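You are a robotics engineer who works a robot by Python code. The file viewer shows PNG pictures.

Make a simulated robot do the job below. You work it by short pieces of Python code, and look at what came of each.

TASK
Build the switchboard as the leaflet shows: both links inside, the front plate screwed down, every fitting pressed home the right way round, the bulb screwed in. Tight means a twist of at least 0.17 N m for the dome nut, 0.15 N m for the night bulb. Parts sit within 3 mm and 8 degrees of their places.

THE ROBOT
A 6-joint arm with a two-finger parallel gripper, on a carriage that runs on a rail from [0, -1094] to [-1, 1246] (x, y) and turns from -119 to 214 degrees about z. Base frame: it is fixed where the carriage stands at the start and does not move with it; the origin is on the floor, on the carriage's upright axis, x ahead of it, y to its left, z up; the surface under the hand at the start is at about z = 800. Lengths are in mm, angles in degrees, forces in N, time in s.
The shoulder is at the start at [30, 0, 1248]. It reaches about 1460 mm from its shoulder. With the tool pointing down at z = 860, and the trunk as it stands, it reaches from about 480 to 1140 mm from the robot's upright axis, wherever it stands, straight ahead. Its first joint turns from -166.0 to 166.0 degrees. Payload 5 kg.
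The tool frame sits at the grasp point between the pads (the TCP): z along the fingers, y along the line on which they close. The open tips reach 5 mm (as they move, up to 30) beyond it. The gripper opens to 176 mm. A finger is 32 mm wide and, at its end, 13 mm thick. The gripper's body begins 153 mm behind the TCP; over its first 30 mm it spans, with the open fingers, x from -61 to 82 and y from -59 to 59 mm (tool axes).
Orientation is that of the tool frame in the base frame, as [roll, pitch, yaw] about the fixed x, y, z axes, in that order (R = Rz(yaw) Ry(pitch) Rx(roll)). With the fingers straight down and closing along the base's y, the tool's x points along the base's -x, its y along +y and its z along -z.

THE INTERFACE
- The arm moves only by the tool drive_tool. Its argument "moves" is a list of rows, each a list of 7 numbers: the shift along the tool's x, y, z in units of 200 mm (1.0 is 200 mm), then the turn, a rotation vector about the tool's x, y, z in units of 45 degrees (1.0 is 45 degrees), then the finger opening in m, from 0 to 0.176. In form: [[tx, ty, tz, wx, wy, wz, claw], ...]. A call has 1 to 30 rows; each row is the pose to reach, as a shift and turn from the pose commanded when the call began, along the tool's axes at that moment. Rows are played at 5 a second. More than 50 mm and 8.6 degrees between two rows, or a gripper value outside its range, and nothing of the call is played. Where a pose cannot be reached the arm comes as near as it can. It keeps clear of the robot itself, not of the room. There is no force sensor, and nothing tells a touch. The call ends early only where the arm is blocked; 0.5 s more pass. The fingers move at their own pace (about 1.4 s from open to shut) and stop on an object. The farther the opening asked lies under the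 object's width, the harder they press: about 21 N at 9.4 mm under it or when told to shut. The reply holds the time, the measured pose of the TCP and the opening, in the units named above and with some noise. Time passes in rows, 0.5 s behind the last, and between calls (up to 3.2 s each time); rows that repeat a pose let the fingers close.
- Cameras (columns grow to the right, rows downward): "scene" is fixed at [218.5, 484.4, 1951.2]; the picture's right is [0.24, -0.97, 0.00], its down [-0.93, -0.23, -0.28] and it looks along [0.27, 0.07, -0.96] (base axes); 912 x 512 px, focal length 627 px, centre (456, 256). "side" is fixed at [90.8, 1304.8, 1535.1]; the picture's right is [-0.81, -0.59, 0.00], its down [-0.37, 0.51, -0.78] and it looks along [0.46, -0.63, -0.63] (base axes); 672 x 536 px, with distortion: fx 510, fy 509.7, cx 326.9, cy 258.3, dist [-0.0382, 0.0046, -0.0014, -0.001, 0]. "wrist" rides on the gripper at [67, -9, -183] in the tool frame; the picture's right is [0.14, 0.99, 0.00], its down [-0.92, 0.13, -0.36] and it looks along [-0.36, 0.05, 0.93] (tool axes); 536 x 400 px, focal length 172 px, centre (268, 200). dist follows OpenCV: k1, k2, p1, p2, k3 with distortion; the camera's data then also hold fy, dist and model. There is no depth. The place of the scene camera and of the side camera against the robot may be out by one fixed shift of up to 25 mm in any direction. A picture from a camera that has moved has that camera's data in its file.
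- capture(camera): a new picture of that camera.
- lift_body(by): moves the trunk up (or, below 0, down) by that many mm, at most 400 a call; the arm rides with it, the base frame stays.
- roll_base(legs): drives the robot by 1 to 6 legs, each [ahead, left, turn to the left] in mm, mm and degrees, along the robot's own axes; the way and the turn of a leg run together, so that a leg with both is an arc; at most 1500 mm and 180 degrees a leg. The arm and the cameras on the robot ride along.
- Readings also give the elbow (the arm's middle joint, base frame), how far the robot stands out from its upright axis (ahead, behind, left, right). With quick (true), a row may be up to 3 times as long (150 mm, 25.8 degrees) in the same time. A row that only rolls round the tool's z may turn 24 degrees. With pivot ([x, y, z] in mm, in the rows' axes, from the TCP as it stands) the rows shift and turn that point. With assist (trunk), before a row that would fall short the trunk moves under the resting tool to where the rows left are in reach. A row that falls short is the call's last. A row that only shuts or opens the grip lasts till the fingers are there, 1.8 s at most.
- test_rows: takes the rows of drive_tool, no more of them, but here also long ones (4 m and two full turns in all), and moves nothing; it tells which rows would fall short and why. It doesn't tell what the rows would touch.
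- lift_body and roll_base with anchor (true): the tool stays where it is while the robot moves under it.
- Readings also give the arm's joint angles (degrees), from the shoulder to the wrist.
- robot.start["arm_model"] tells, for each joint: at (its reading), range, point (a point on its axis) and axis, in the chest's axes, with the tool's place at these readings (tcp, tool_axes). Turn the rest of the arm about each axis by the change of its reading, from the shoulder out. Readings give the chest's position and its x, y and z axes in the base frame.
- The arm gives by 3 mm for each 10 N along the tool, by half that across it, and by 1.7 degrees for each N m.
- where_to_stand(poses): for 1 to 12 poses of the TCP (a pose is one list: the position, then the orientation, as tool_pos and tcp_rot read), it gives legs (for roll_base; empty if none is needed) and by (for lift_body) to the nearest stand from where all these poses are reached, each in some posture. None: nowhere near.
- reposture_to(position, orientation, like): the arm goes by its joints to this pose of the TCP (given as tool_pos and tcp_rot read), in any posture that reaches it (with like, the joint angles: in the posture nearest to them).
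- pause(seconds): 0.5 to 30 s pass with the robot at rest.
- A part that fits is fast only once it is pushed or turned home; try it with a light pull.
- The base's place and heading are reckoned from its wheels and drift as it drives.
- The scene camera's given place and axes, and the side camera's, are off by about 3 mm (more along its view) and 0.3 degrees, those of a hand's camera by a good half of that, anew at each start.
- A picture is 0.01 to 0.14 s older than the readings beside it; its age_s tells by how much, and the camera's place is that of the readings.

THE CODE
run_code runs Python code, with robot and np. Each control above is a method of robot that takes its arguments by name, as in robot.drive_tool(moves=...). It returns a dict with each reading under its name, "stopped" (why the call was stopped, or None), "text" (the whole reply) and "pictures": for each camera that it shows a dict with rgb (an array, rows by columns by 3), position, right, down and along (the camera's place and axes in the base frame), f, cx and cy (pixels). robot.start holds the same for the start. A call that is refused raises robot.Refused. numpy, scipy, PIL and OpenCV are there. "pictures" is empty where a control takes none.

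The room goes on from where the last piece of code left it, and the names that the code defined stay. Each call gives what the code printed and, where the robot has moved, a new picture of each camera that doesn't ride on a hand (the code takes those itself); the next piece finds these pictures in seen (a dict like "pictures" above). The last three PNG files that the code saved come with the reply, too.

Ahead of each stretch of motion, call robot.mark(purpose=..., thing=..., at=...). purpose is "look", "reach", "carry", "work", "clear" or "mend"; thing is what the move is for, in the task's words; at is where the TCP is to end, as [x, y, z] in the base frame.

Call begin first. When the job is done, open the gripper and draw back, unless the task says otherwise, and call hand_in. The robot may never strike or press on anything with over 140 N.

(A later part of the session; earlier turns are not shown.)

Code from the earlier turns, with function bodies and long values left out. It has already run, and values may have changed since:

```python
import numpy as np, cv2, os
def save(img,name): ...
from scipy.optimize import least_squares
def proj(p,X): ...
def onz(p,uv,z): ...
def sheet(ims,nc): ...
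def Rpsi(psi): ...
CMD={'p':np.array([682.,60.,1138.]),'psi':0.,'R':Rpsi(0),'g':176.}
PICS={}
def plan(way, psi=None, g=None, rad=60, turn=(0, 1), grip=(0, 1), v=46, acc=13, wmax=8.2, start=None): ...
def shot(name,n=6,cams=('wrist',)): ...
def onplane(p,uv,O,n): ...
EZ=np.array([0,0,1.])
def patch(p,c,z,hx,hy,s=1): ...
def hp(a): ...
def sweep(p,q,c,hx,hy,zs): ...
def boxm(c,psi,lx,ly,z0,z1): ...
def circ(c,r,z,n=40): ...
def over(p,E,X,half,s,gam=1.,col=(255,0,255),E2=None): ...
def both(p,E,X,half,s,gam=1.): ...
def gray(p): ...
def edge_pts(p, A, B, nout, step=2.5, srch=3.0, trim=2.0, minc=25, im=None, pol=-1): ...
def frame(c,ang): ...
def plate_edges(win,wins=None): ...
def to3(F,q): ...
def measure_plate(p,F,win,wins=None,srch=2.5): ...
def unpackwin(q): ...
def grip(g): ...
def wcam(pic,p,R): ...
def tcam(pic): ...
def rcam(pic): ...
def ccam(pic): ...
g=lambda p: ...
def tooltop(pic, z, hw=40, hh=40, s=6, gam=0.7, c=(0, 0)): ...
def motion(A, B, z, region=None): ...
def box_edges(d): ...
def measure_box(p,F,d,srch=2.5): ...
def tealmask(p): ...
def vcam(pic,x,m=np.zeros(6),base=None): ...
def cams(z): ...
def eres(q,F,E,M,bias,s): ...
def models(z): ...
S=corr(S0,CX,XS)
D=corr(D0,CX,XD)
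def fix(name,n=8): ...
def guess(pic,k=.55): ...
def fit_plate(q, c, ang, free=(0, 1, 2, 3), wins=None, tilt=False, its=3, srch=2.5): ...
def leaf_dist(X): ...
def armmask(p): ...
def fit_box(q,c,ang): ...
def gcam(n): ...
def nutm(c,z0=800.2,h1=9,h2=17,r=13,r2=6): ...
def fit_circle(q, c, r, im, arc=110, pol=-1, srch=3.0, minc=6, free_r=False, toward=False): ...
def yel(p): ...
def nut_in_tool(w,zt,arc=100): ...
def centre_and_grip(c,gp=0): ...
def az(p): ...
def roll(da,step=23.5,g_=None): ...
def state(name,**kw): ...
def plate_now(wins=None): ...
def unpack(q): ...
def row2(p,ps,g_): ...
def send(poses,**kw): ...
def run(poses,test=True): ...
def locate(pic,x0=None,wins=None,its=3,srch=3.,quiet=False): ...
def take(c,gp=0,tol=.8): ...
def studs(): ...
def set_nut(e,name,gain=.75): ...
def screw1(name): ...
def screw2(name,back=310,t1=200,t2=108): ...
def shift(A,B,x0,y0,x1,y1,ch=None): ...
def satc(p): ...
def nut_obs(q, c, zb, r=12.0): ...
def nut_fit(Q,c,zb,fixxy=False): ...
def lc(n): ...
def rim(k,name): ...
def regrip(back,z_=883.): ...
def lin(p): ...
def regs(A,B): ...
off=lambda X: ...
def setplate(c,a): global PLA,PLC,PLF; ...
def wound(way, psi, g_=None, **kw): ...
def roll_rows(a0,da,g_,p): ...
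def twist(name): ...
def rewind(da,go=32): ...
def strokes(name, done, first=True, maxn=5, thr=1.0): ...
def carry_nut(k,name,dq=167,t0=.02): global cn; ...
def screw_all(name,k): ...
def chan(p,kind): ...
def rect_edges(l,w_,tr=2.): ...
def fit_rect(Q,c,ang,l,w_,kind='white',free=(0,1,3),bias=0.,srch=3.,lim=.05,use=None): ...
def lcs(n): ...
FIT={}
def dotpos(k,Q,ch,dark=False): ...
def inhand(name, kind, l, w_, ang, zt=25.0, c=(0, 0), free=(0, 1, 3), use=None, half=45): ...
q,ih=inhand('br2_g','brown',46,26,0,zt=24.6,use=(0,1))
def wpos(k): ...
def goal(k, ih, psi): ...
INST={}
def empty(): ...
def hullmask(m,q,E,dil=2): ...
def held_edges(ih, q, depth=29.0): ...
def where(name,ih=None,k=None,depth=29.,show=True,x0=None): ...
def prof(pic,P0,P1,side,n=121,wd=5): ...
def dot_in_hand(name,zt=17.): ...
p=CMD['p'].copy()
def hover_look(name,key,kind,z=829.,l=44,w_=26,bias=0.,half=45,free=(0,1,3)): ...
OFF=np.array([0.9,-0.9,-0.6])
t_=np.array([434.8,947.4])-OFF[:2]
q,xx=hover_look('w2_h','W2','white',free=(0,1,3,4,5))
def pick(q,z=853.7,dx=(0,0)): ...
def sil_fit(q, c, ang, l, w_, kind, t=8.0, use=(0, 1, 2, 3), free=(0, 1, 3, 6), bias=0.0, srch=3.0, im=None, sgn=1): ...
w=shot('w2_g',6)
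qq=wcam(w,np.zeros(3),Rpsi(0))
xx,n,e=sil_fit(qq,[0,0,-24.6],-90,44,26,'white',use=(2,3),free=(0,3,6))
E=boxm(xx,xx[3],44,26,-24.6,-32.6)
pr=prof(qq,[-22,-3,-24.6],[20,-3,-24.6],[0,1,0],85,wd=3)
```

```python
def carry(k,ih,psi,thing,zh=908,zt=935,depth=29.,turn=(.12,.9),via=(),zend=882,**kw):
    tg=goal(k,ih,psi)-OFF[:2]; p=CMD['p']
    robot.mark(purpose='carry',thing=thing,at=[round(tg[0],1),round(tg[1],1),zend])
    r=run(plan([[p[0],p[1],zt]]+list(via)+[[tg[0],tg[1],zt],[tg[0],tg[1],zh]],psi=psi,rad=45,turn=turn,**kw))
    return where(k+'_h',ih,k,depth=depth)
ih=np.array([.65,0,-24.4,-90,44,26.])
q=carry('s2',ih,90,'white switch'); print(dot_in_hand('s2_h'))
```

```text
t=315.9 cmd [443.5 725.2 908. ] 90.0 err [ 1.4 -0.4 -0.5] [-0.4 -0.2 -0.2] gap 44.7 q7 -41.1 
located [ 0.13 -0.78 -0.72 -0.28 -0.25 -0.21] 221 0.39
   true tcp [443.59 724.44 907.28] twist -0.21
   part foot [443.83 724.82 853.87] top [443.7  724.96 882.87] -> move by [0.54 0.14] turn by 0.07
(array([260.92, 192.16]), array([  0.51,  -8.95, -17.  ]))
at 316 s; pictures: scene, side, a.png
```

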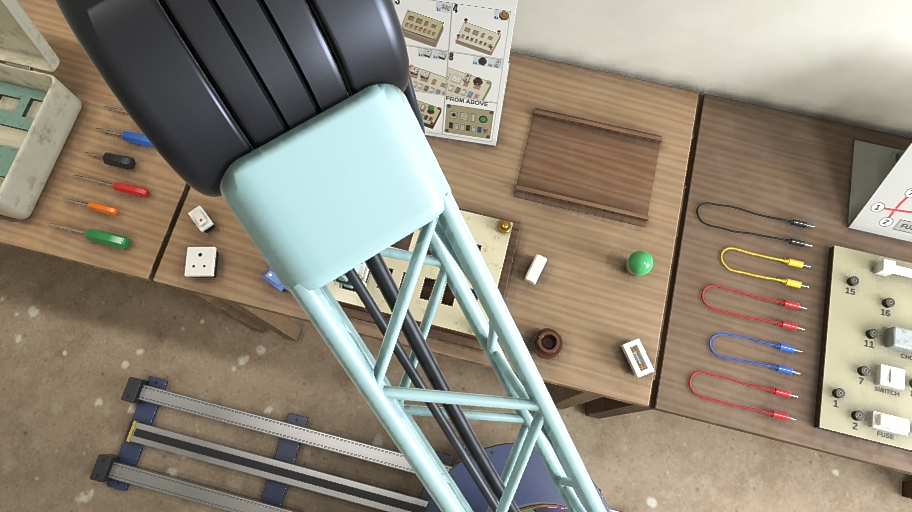

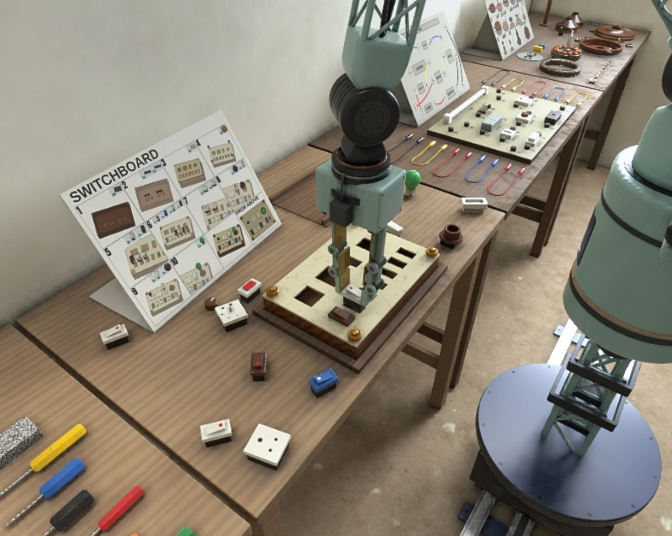

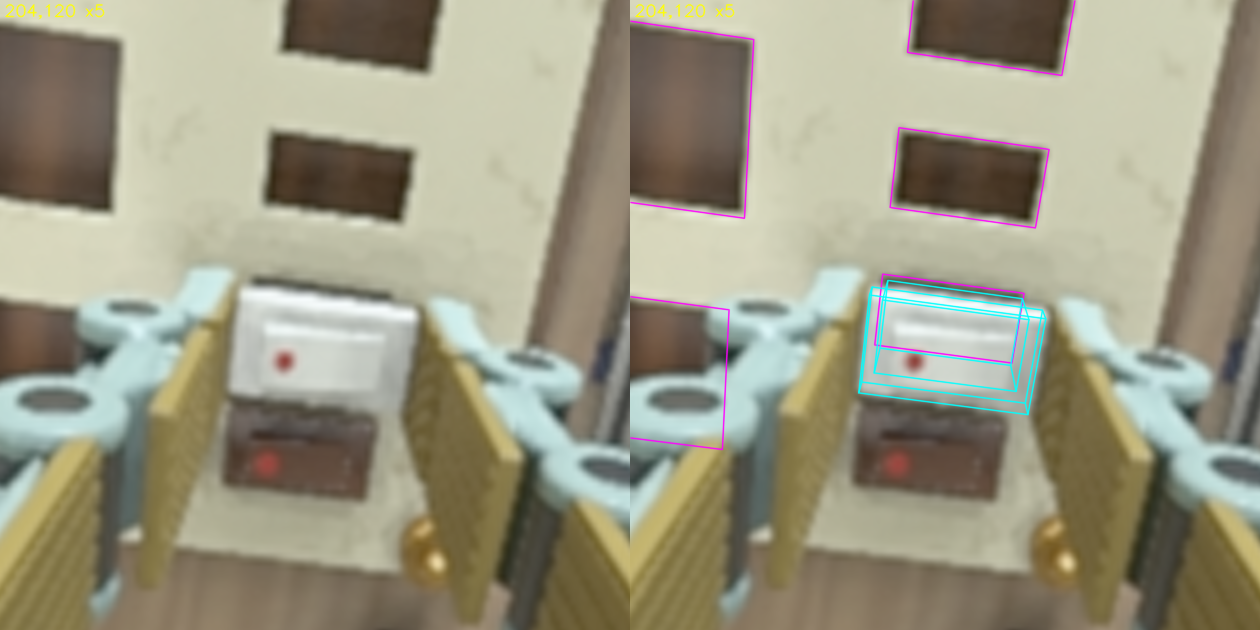

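```python
def plate_region(X): return (abs(X[:,0]-494)<105)&(abs(X[:,1]-645)<155)
def seat(q,k,ih,thing,depth=29.,fl=8.,press=6.,gain=.8,zs=None,pull=2.6):
    # from the hover: into the window, check that it entered, press, light pull
    p=CMD['p']+np.r_[gain*q['err'],0]; ps=CMD['psi']+(.7*q['eang'] if abs(q['eang'])>.3 else 0); g_=CMD['g']
    dz=.5*(q['tp'][2]-CMD['p'][2])+.5*OFF[2]
    z_in=849.2-ih[2]+depth-dz; z_seat=(849.2-ih[2]+fl if zs is None else zs)-dz
    robot.mark(purpose='work',thing=thing,at=[round(p[0],1),round(p[1],1),round(z_seat,1)])
    z0=p[2]; r=send([(np.r_[p[:2],z_],ps,g_) for z_ in(z0-1,(z0-1+z_in)/2,z_in-2.5,z_in-6.5)])
    if r['tool_pos'][2]-CMD['p'][2]>2.6: print('NOT IN'); return None
    zz=CMD['p'][2]; n=max(1,int(round((zz-z_seat)/5)))
    r=send([(np.r_[p[:2],z_],ps,g_) for z_ in list(np.linspace(zz,z_seat-.5,n+1)[1:])+[z_seat-press*.7,z_seat-press]])
    q1=where(k+'_p',ih,k,depth=depth)
    if q1['tp'][2]>z_seat+dz+1.5: print('NOT HOME'); return q1
    zn=q1['tp'][2]-dz
    r=send([(np.r_[p[:2],z_],ps,g_) for z_ in(zn-1.5,zn+pull)])
    q2=where(k+'_t',ih,k,depth=depth)
    print('pull: hand moved',motion(PICS[k+'_p'],PICS[k+'_t'],849.2,region=plate_region))
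    return q2
q=seat(q,'s2',ih,'white switch'); print([dot_in_hand(n_) for n_ in('s2_p','s2_t') if n_ in PICS])
```

```text
t=316.9 cmd [443.9 725.3 896.8] 90.0 err [0.7 0.1 0. ] [-0.3 -0.2 -0.3] gap 44.7 q7 -40.9 
t=318.2 cmd [443.9 725.3 876.3] 90.0 err [0.6 0.2 4. ] [-0.3 -0.2 -0.3] gap 44.7 q7 -40.9 
located [ 0.22 -0.4   5.15 -0.3  -0.19 -0.19] 231 0.36
   true tcp [444.12 724.93 881.41] twist -0.19
   part foot [444.3  725.31 828.01] top [444.2  725.46 857.01] -> move by [ 0.06 -0.34] turn by 0.06
t=318.9 cmd [443.9 725.3 884.7] 90.0 err [ 0.6  0.2 -4.3] [-0.3 -0.2 -0.3] gap 44.7 q7 -41.0 
located [ 0.23 -0.41 -3.2  -0.29 -0.17 -0.21] 231 0.35
   true tcp [444.13 724.91 881.47] twist -0.21
   part foot [444.28 725.29 828.07] top [444.2  725.44 857.07] -> move by [ 0.08 -0.33] turn by 0.08
pull: hand moved (array([ 0.06, -0.05,  0.26,  0.05,  0.13, -0.03]), 103, np.float64(0.94))
[(array([260.92, 192.17]), array([  0.52,  -8.95, -17.  ])), (array([260.93, 192.17]), array([  0.53,  -8.94, -17.  ]))]
at 319 s; pictures: scene, side, a.png
```

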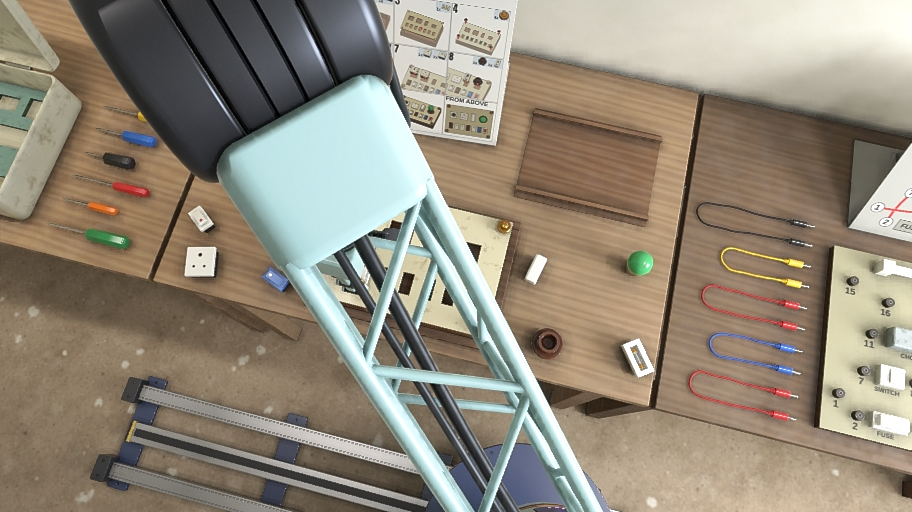

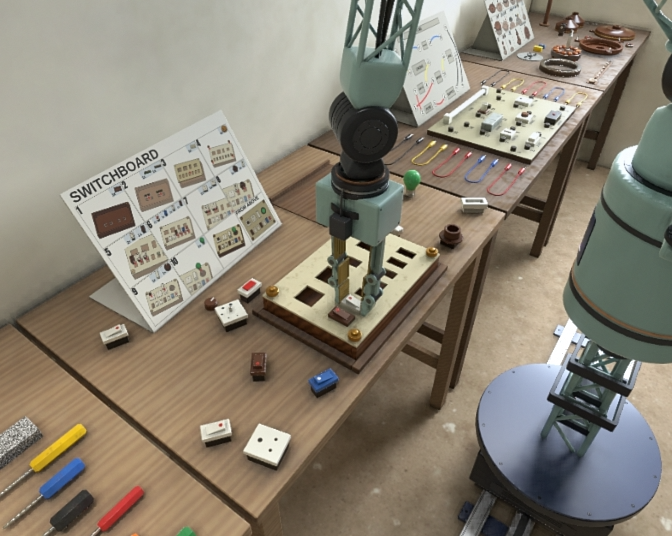

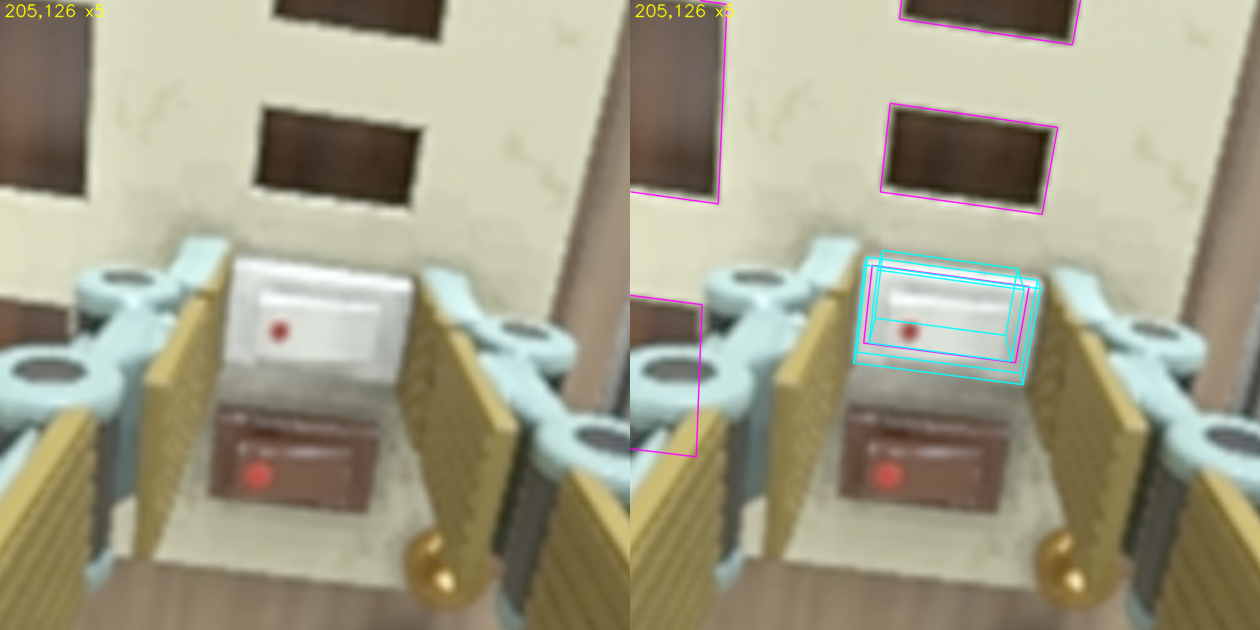

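```python
INST['s2']=(44,26,16)
OFF=np.array([0.6,-0.7,-0.6])
def goto_next(prev,thing,key,psi,g_open,g_rel,zt=922,zh=885,via=(),zend=853.7,turn=(.08,.92),**kw):
    p=CMD['p'].copy()
    robot.mark(purpose='clear',thing=prev,at=[round(p[0],1),round(p[1],1),zt])
    r=grip(g_rel)
    t_=np.array(FIT[key][:2])-OFF[:2]
    robot.mark(purpose='reach',thing=thing,at=[round(t_[0],1),round(t_[1],1),zend])
    return run(plan([[p[0],p[1],zt]]+list(via)+[[t_[0],t_[1],zt],[t_[0],t_[1],zh]],psi=psi,g=g_open,rad=45,grip=(.2,.7),turn=turn,**kw))
r=goto_next('white switch','white switch','W1',-37.2,57,57)
q,xx=hover_look('w1_h','W1','white',l=44.4,w_=26.2,bias=.4)
```

```text
t=319.8 cmd [443.9 725.3 884.7] 90.0 err [1.1 0.3 0. ] [ 0.1 -0.2 -0.3] gap 57.2 q7 -42.7 
t=324.5 cmd [ 474.4 1057.8  885. ] -37.2 err [ 2.2 -0.7  0.1] [-0.3  0.1 -0.2] gap 57.2 q7 97.7 
W1 wrist fit [ 475.57 1059.99  829.   -126.78   44.4    26.2 ] 41 0.3  rel. to tcp [-0.33  2.94] dpsi 0.53
at 324 s; pictures: scene, side, a.png
```

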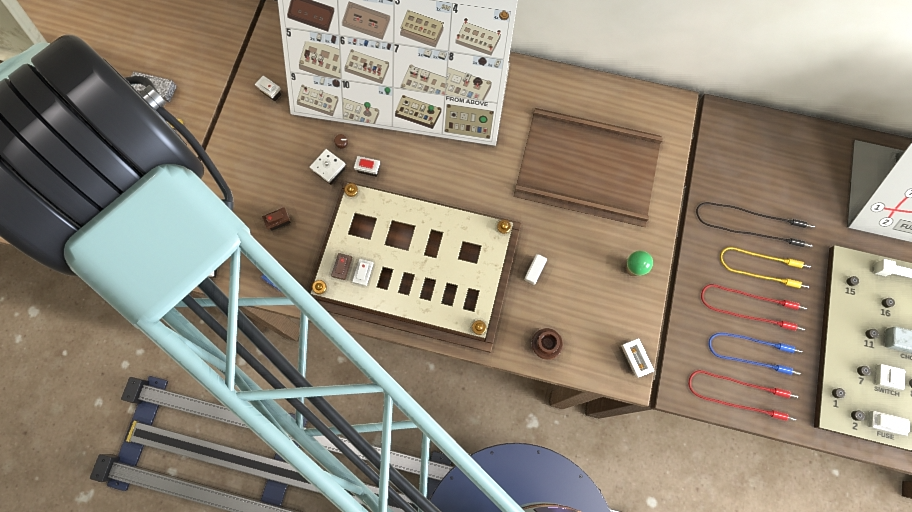

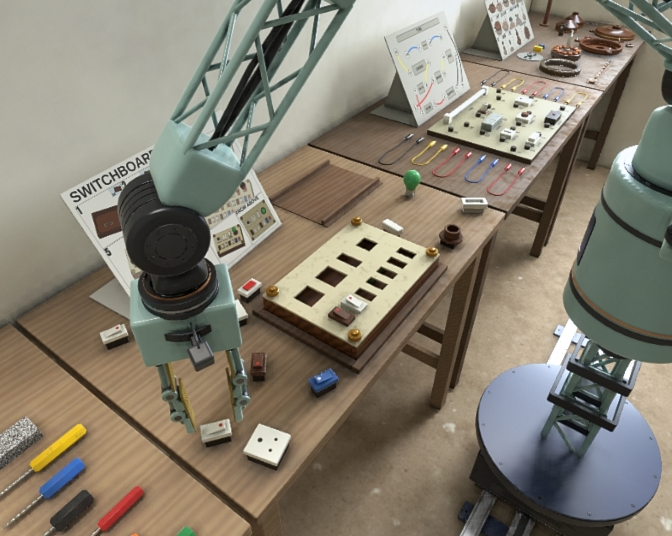

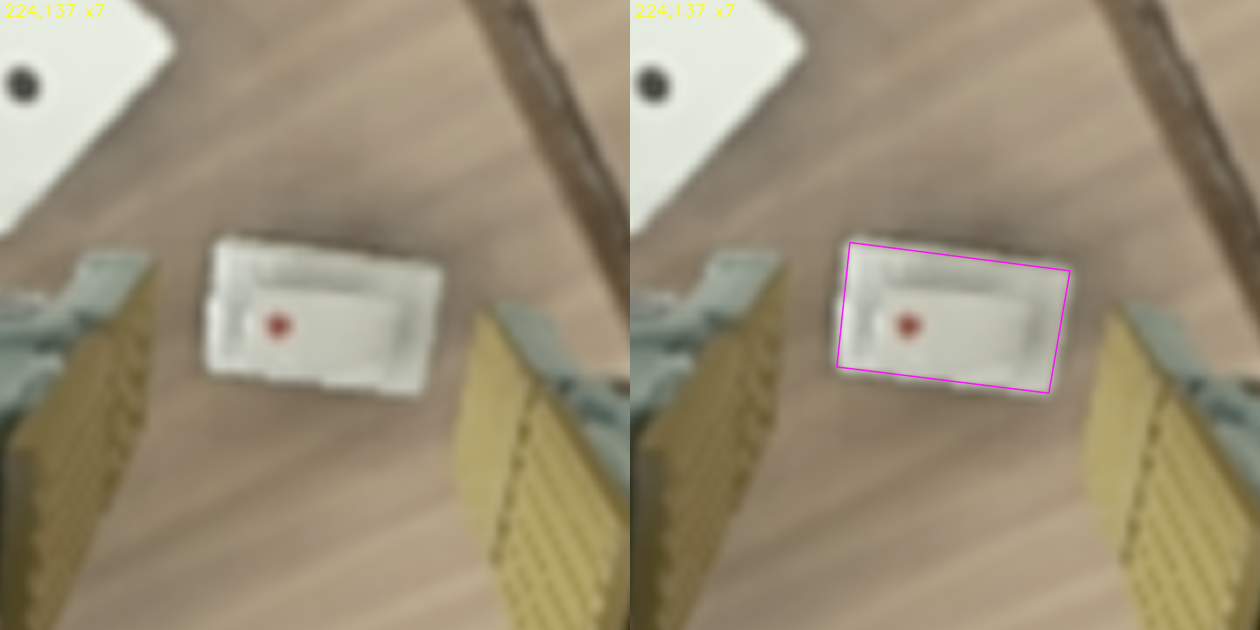

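```python
r=pick(q)
def ih_switch(name,ang,kind='white'):
    w=shot(name,6); qq=wcam(w,np.zeros(3),Rpsi(0)); zt=24.5+.5*(w['read']['tool_pos'][2]-w['cmd']['p'][2]+.5)+(w['cmd']['p'][2]-853.7)
    uv,d=dot_in_hand(name,zt-7.6); a=np.radians(ang); c=d[:2]-8.95*np.array([np.cos(a),np.sin(a)])
    ih=np.array([c[0],c[1],-zt,ang,44,26.]); print('dot',d,'-> ih',ih.round(2))
    E=boxm(ih,ang,44,26,-zt,-zt-8)
    save(np.hstack([over(qq,[],ih[:3],35,9,.7),over(qq,E,ih[:3],35,9,.7)]),'b.png')
    return qq,ih
qq,ih=ih_switch('w1_g',-90)
print(sil_fit(qq,ih[:3],-90,44,26,'white',use=(2,3),free=(0,3,6)))
if abs(r['finger_gap']-44.5)<1 and np.abs(ih[:2]).max()<2.5:
    q=carry('s3',ih,90,'white switch'); print(dot_in_hand('s3_h'))
```

```text
t=325.8 cmd [ 474.  1060.7  853.7] -36.7 err [ 3.1 -1.2 -1.4] [ 0.04  0.22 -0.13] gap 57.2 q7 96.7 
t=326.9 cmd [ 474.  1060.7  853.7] -36.7 err [ 3.1 -1.2 -1.1] [ 0.12  0.16 -0.13] gap 45.1 q7 96.7 
dot [  0.65  -8.94 -16.6 ] -> ih [  0.65   0.01 -24.2  -90.    44.    26.  ]
(array([  0.97099262,   0.01      , -24.2       , -89.91702776,  44.        ,  26.        ,   0.13943956]), [20, 19], np.float64(0.33))
t=331.8 cmd [443.7 685.  908. ] 90.0 err [ 2.2 -1.6  0.2] [-0.2 -0.1 -0.1] gap 45.1 q7 -44.4 
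located [ 1.14 -0.46 -0.35 -0.24 -0.16 -0.22] 168 0.26
   true tcp [444.82 684.55 907.65] twist -0.22
   part foot [444.97 684.98 854.45] top [444.89 685.1  883.45] -> move by [-0.69 -0.01] turn by 0.08
(array([260.95, 192.25]), array([  0.62,  -8.9 , -17.  ]))
at 332 s; pictures: scene, side, b.png, a.png
```

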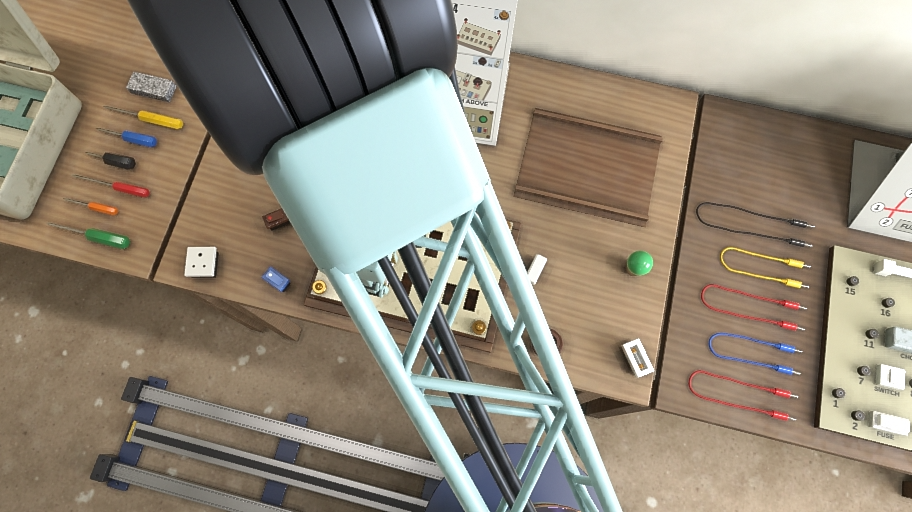

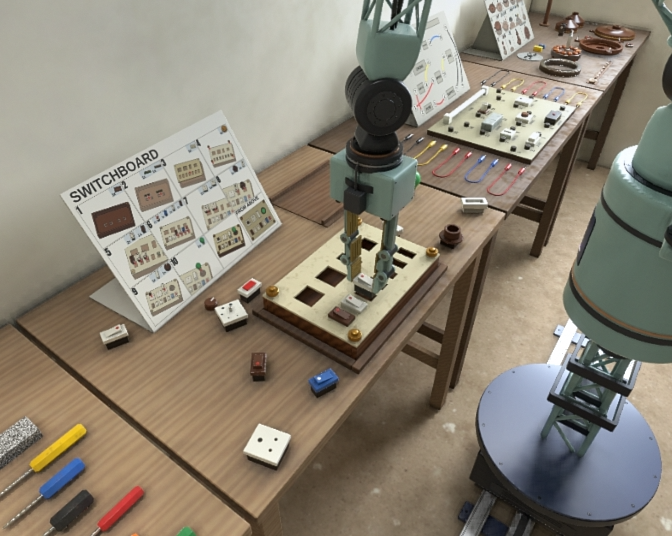

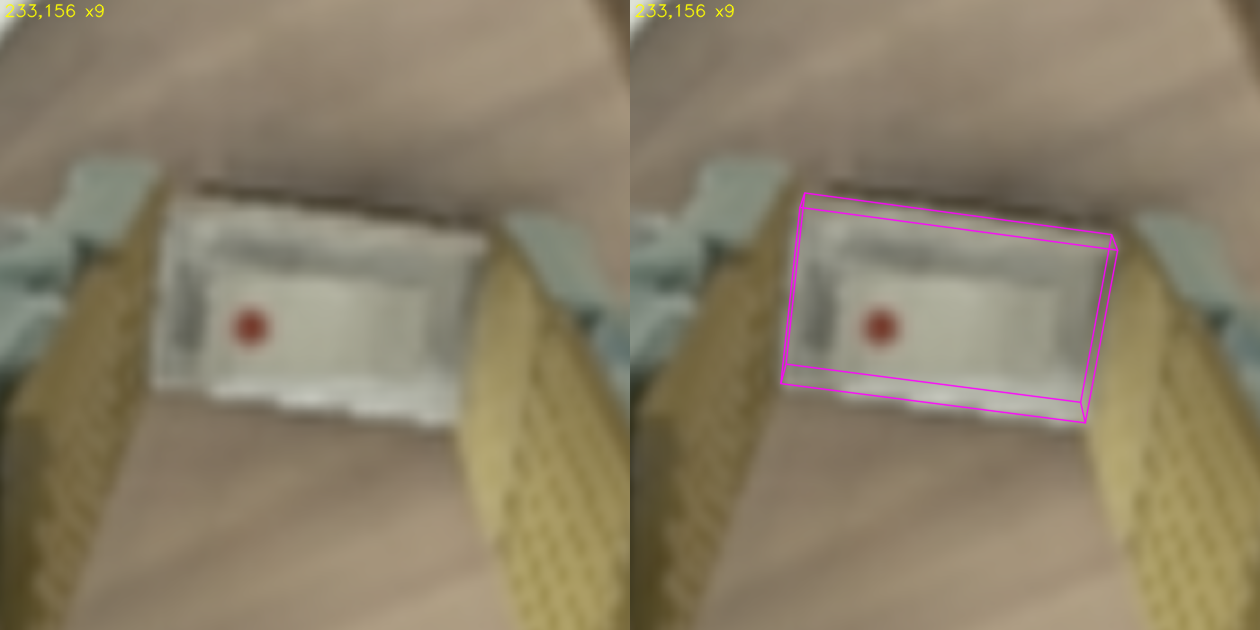

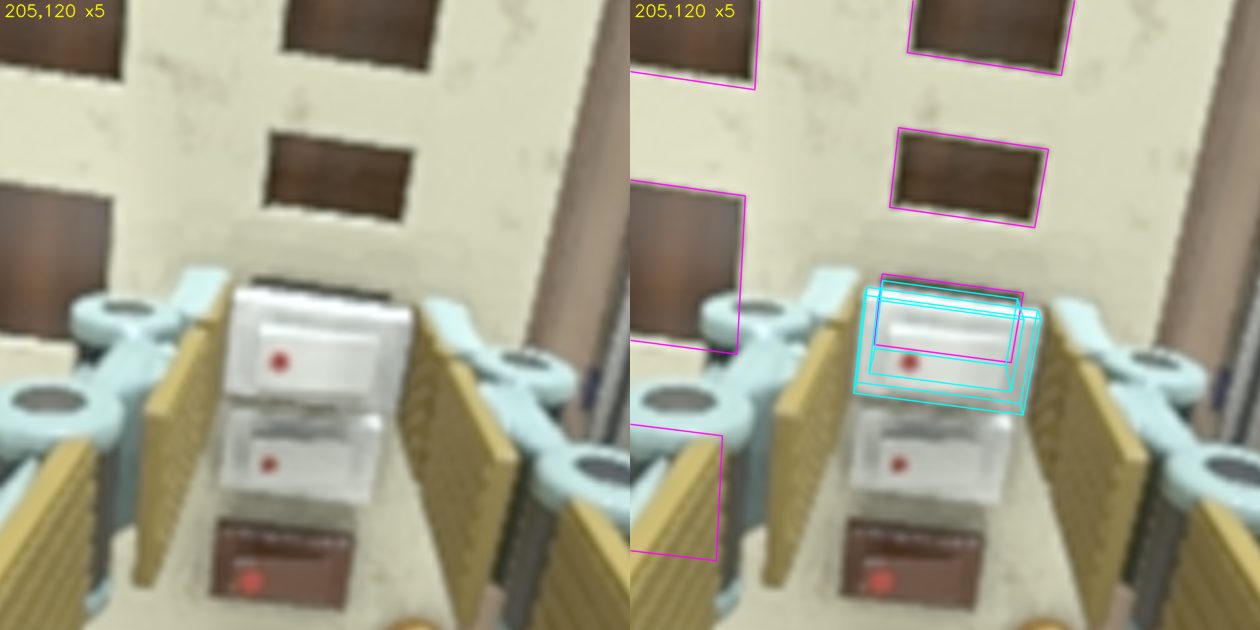

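```python
q=seat(q,'s3',ih,'white switch'); print([dot_in_hand(n_) for n_ in('s3_p','s3_t') if n_ in PICS])
# W3 from the pictures so far
for nm in('br2_h','br2_g','w1_h','w2_h'):
    w=PICS[nm]; x=guess(w); x[:3]+=OFF*.5; qq=vcam(w,x); f=FIT['W3']
    print(nm,proj(qq,[f[:3]]).round(1))
ims=[]
for qq in (S,D,gcam('br2_h'),gcam('w1_h')):
    ims.append(over(qq,boxm(FIT['W3'],FIT['W3'][3],44,26,829,821),FIT['W3'][:3],30,6,.8))
save(sheet(ims,4),'b.png')
```

```text
t=332.9 cmd [443.1 685.  896.4] 90.0 err [0.9 0.2 0.3] [-0.1 -0.2 -0.1] gap 45.1 q7 -43.2 
t=334.0 cmd [443.1 685.  875.9] 90.0 err [ 0.9 -0.9  6. ] [-0.2 -0.1 -0.2] gap 45.1 q7 -42.7 
located [ 0.8  -0.33  5.58 -0.32 -0.2  -0.29] 191 0.25
   true tcp [443.93 684.67 881.45] twist -0.29
   part foot [444.11 685.03 828.25] top [444.01 685.19 857.25] -> move by [ 0.16 -0.07] turn by 0.16
t=334.6 cmd [443.1 685.  884.5] 90.0 err [ 0.9 -0.9 -2.5] [-0.3 -0.1 -0.2] gap 45.1 q7 -42.4 
located [ 0.82 -0.32 -3.04 -0.35 -0.2  -0.29] 191 0.26
   true tcp [443.95 684.68 881.49] twist -0.29
   part foot [444.13 685.01 828.29] top [444.03 685.19 857.29] -> move by [ 0.15 -0.05] turn by 0.15
pull: hand moved (array([ 0.03,  0.02,  0.03, -0.05,  0.03, -0.01]), 98, np.float64(0.47))
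[(array([260.89, 192.29]), array([  0.68,  -8.97, -17.  ])), (array([260.88, 192.28]), array([  0.67,  -8.98, -17.  ]))]
br2_h [[247.  263.5]]
br2_g [[236.9 276.1]]
w1_h [[328.1 314.6]]
w2_h [[286.8 336.8]]
at 335 s; pictures: scene, side, a.png, b.png
```

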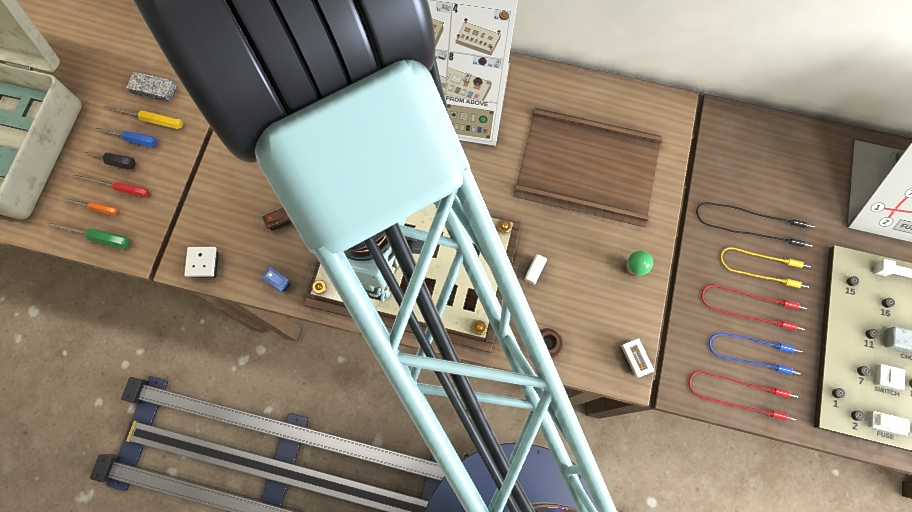

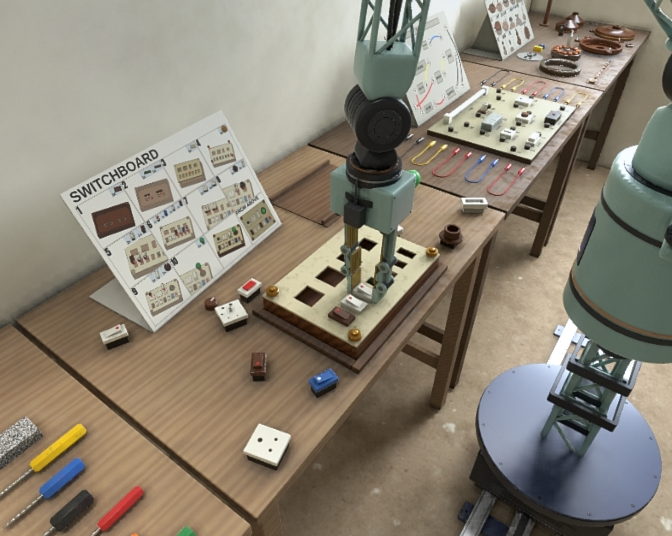

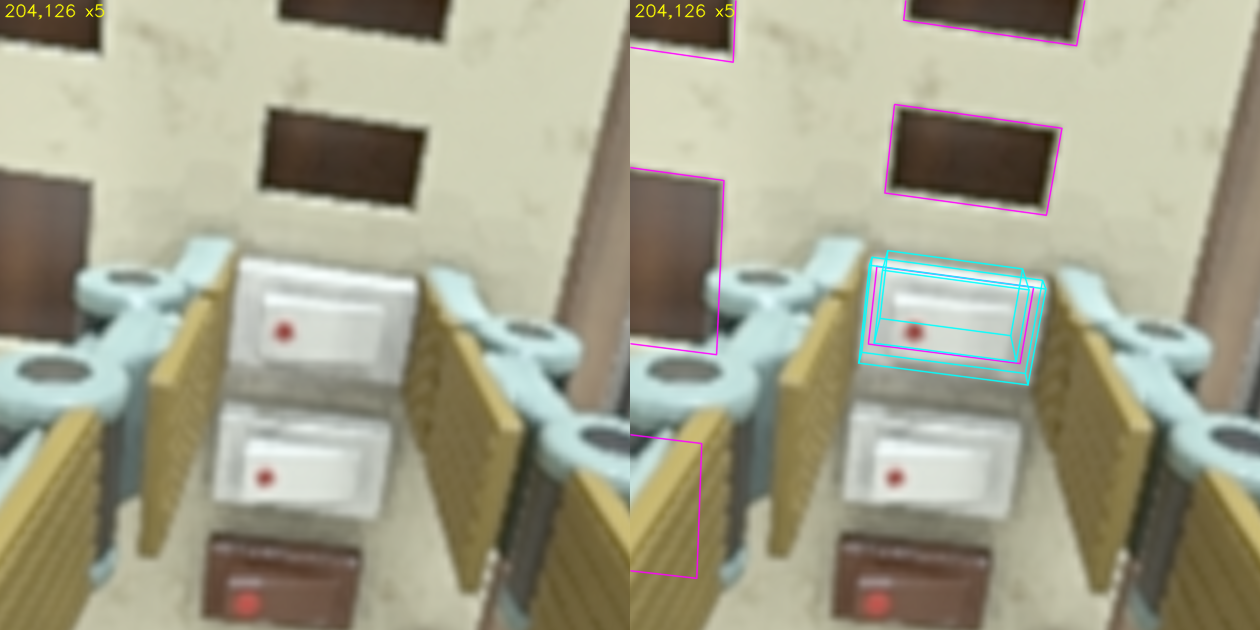

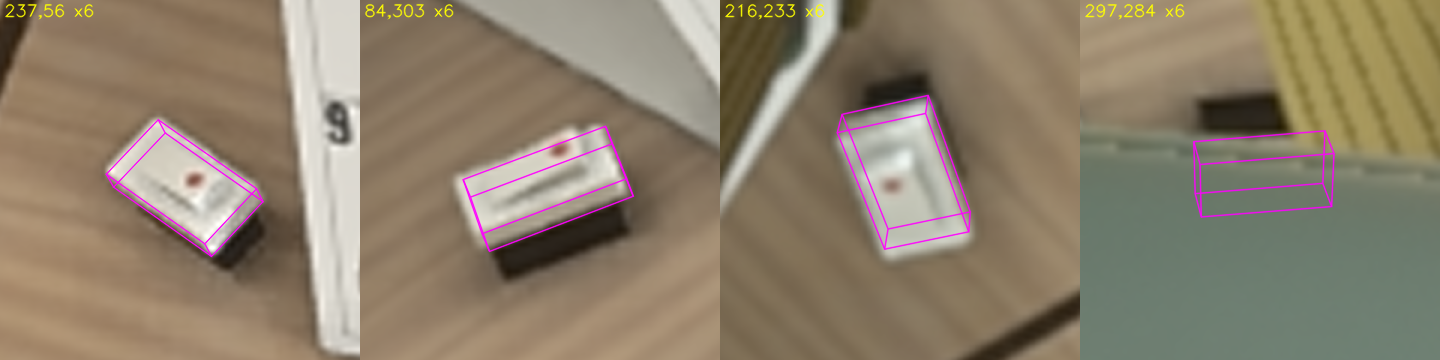

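```python
INST['s3']=(44,26,16)
FIT['W3'][:2]=[774.5,1030.5]
def hand_pts(p,ps,g_):
    P=[]
    for z_ in np.arange(-150,31,10):
        for sx in(-22,0,22):
            for sy in(-1,1): P.append([sx,sy*(max(g_,26)/2+(23 if z_<5 else 13)),z_])
    for z_ in np.arange(-300,-152,12):
        for x_ in np.linspace(-65,85,8):
            for y_ in(-62,62): P.append([x_,y_,z_])
        for y_ in np.linspace(-62,62,6):
            for x_ in(-65,85): P.append([x_,y_,z_])
    for x_ in(90,110,125):
        for y_ in(-30,15):
            for z_ in(-170,-200,-230): P.append([x_,y_,z_])
    return np.array(p)+np.array(P,float)@Rpsi(ps).T
def leafclear(poses): return min(leaf_dist(hand_pts(*x_)).min() for x_ in poses).round(1)
p=CMD['p'].copy(); t_=FIT['W3'][:2]-OFF[:2]
way=[[p[0],p[1],925],[660,1000,925],[t_[0],t_[1],922],[t_[0],t_[1],885]]
PS=plan(way,psi=67.5,g=38,rad=100,grip=(.2,.7),turn=(.08,.7),start=(p,90,57)); print(len(PS),leafclear(PS),leafclear([(np.r_[t_,853],67.5,38)]))
if leafclear(PS)>15:
    robot.mark(purpose='clear',thing='white switch',at=[round(p[0],1),round(p[1],1),925])
    r=grip(57)
    robot.mark(purpose='reach',thing='white switch',at=[round(t_[0],1),round(t_[1],1),853.7])
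    r=run(PS)
    q,xx=hover_look('w3_h','W3','white',l=44.4,w_=26.2,bias=.4)
```

```text
16 16.1 17.4
t=335.4 cmd [443.1 685.  884.5] 90.0 err [ 1.5  0.3 -0.5] [ 0.1 -0.1 -0.3] gap 57.2 q7 -46.5 
t=339.0 cmd [ 773.9 1031.2  885. ] 67.5 err [ 3.4 -0.1 -0.7] [-0.18  0.08 -0.3 ] gap 38.0 q7 -22.1 
W3 wrist fit [ 775.48 1029.69  829.   -112.39   44.4    26.2 ] 49 0.44  rel. to tcp [-0.59 -1.11] dpsi 0.27
at 339 s; pictures: scene, side, a.png
```

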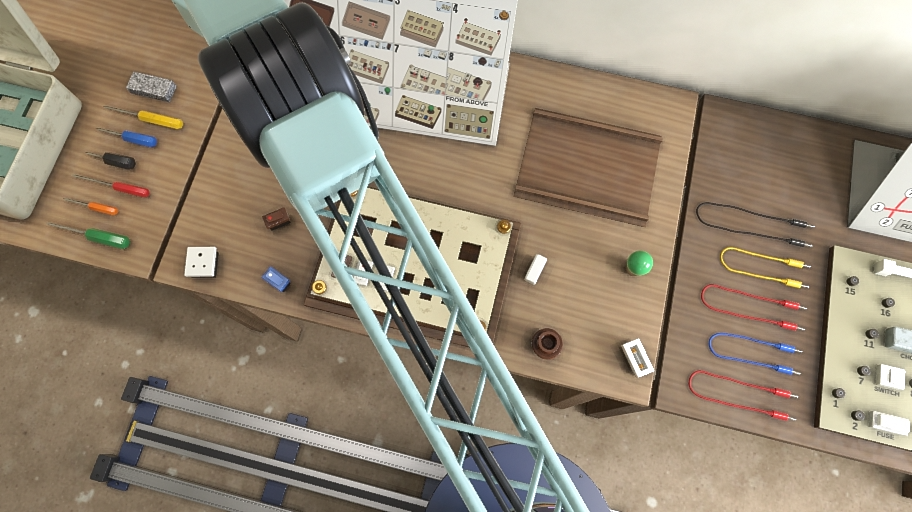

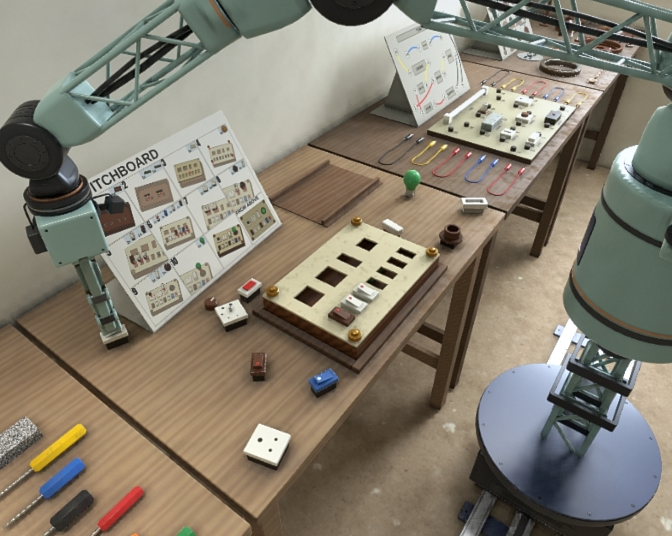

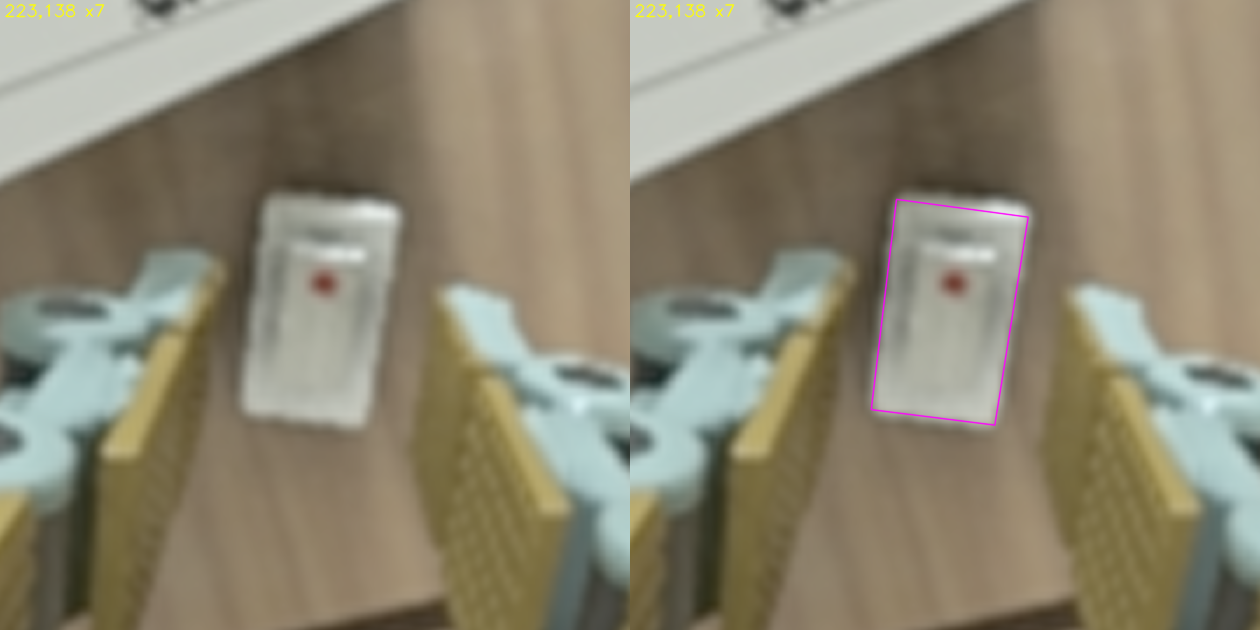

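```python
r=pick(q)
qq,ih=ih_switch('w3_g',180)
print(sil_fit(qq,ih[:3],180,44,26,'white',use=(0,1),free=(0,6)))
p=CMD['p'].copy(); tg=goal('s5',ih,180)-OFF[:2]
way=[[p[0],p[1],935],[650,975,935],[tg[0],tg[1],935],[tg[0],tg[1],908]]
PS=plan(way,psi=180,rad=70,turn=(.3,.93)); print(len(PS),leafclear(PS))
if abs(r['finger_gap']-26.2)<1 and np.abs(ih[:2]).max()<2.5 and leafclear(PS)>14:
    robot.mark(purpose='carry',thing='white switch',at=[round(tg[0],1),round(tg[1],1),882])
    r=run(PS); q=where('s5_h',ih,'s5'); print(dot_in_hand('s5_h'))
```

```text
t=340.4 cmd [ 773.3 1030.1  853.7] 67.8 err [ 3.3 -1.5 -0.4] [-0.04 -0.09 -0.07] gap 38.0 q7 -22.6 
t=340.9 cmd [ 773.3 1030.1  853.7] 67.8 err [ 3.3 -1.4 -0.6] [-0.04 -0.09 -0.07] gap 26.1 q7 -22.6 
dot [  0.67 -17.89 -16.85] -> ih [  9.62 -17.89 -24.45 180.    44.    26.  ]
(array([  8.50654979, -17.89      , -24.45      , 180.        ,  44.        ,  26.        ,   1.94937868]), [8], np.float64(1.02))
24 16.1
at 341 s; pictures: scene, side, b.png
```

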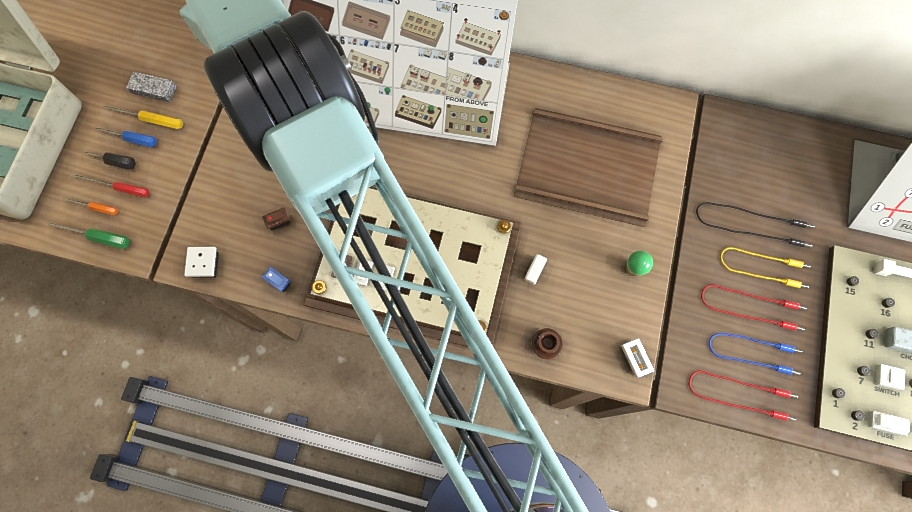

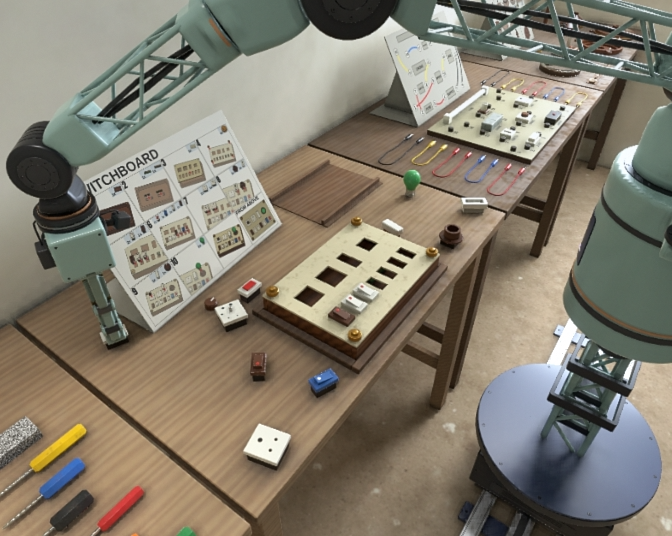

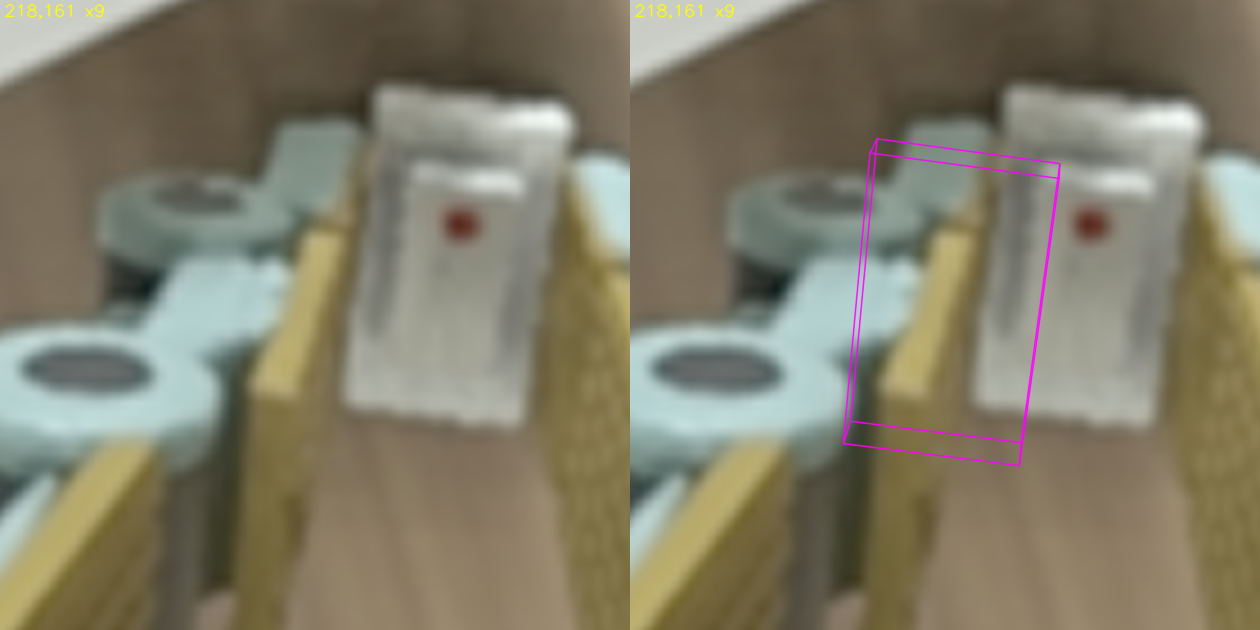

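```python
def dot_in_hand(name,zt=17.,at=(0,0),rad=11,ch=None):
    w=PICS[name]; qq=wcam(w,np.zeros(3),Rpsi(0)); im=w['rgb']; red=im[...,0]-im[...,1] if ch is None else ch(im)
    u=proj(qq,[[at[0],at[1],-zt]])[0]; x0,y0=int(u[0])-16,int(u[1])-16; sub=cv2.GaussianBlur(red,(0,0),1)[y0:y0+32,x0:x0+32]
    yy,xx=np.mgrid[:32,:32]; j=np.unravel_index(np.argmax(np.where(np.hypot(yy-16,xx-16)<rad,sub,-1e9)),sub.shape); m=np.hypot(yy-j[0],xx-j[1])<4.5
    wt=np.clip(sub-(sub[j]+np.median(sub[m^(np.hypot(yy-j[0],xx-j[1])<3.7)]))/2,0,None)*m
    uv=np.array([(wt*xx).sum(),(wt*yy).sum()])/wt.sum()+[x0+.5,y0+.5]
    return uv.round(2),onz(qq,uv,-zt).round(2)
def ih_switch(name,ang,ch=None):
    w=shot(name,6); qq=wcam(w,np.zeros(3),Rpsi(0)); zt=24.5+.5*(w['read']['tool_pos'][2]-w['cmd']['p'][2]+.5)+(w['cmd']['p'][2]-853.7)
    a=np.radians(ang); u=8.95*np.array([np.cos(a),np.sin(a)]); uv,d=dot_in_hand(name,zt-7.6,at=u,rad=5,ch=ch); c=d[:2]-u
    ih=np.array([c[0],c[1],-zt,ang,44,26.]); print('dot',d,'-> ih',ih.round(2))
    E=boxm(ih,ang,44,26,-zt,-zt-8)
    save(np.hstack([over(qq,[],ih[:3],35,9,.7),over(qq,E,ih[:3],35,9,.7)]),'b.png')
    return qq,ih
qq,ih=ih_switch('w3_g',180)
sf=sil_fit(qq,ih[:3],180,44,26,'white',use=(0,1),free=(0,6)); print(sf)
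p=CMD['p'].copy(); tg=goal('s5',ih,180)-OFF[:2]
way=[[p[0],p[1],935],[650,975,935],[tg[0],tg[1],935],[tg[0],tg[1],908]]
PS=plan(way,psi=180,rad=70,turn=(.3,.93)); print(len(PS),leafclear(PS))
if np.abs(ih[:2]).max()<2.5 and leafclear(PS)>14:
    robot.mark(purpose='carry',thing='white switch',at=[round(tg[0],1),round(tg[1],1),882])
    r=run(PS); q=where('s5_h',ih,'s5'); print(dot_in_hand('s5_h'))
```

```text
dot [ -8.86  -0.08 -16.85] -> ih [  0.09  -0.08 -24.45 180.    44.    26.  ]
(array([  0.10047793,  -0.08      , -24.45      , 180.        ,  44.        ,  26.        ,   0.56448886]), [10, 10], np.float64(0.24))
24 16.1
t=346.2 cmd [443.6 605.6 908. ] 180.0 err [ 1.3 -0.8  1.8] [-0.2 -0.1 -0.2] gap 26.1 q7 -136.5 
located [-0.36 -0.79 -0.32 -0.14 -0.08 -0.26] 211 0.3
   true tcp [443.22 604.79 907.68] twist -0.26
   part foot [443.21 604.74 854.23] top [443.17 604.81 883.23] -> move by [0.88 0.22] turn by 0.13
(array([269.35, 186.01]), array([ -8.64,   0.13, -17.  ]))
at 346 s; pictures: scene, side, b.png, a.png
```

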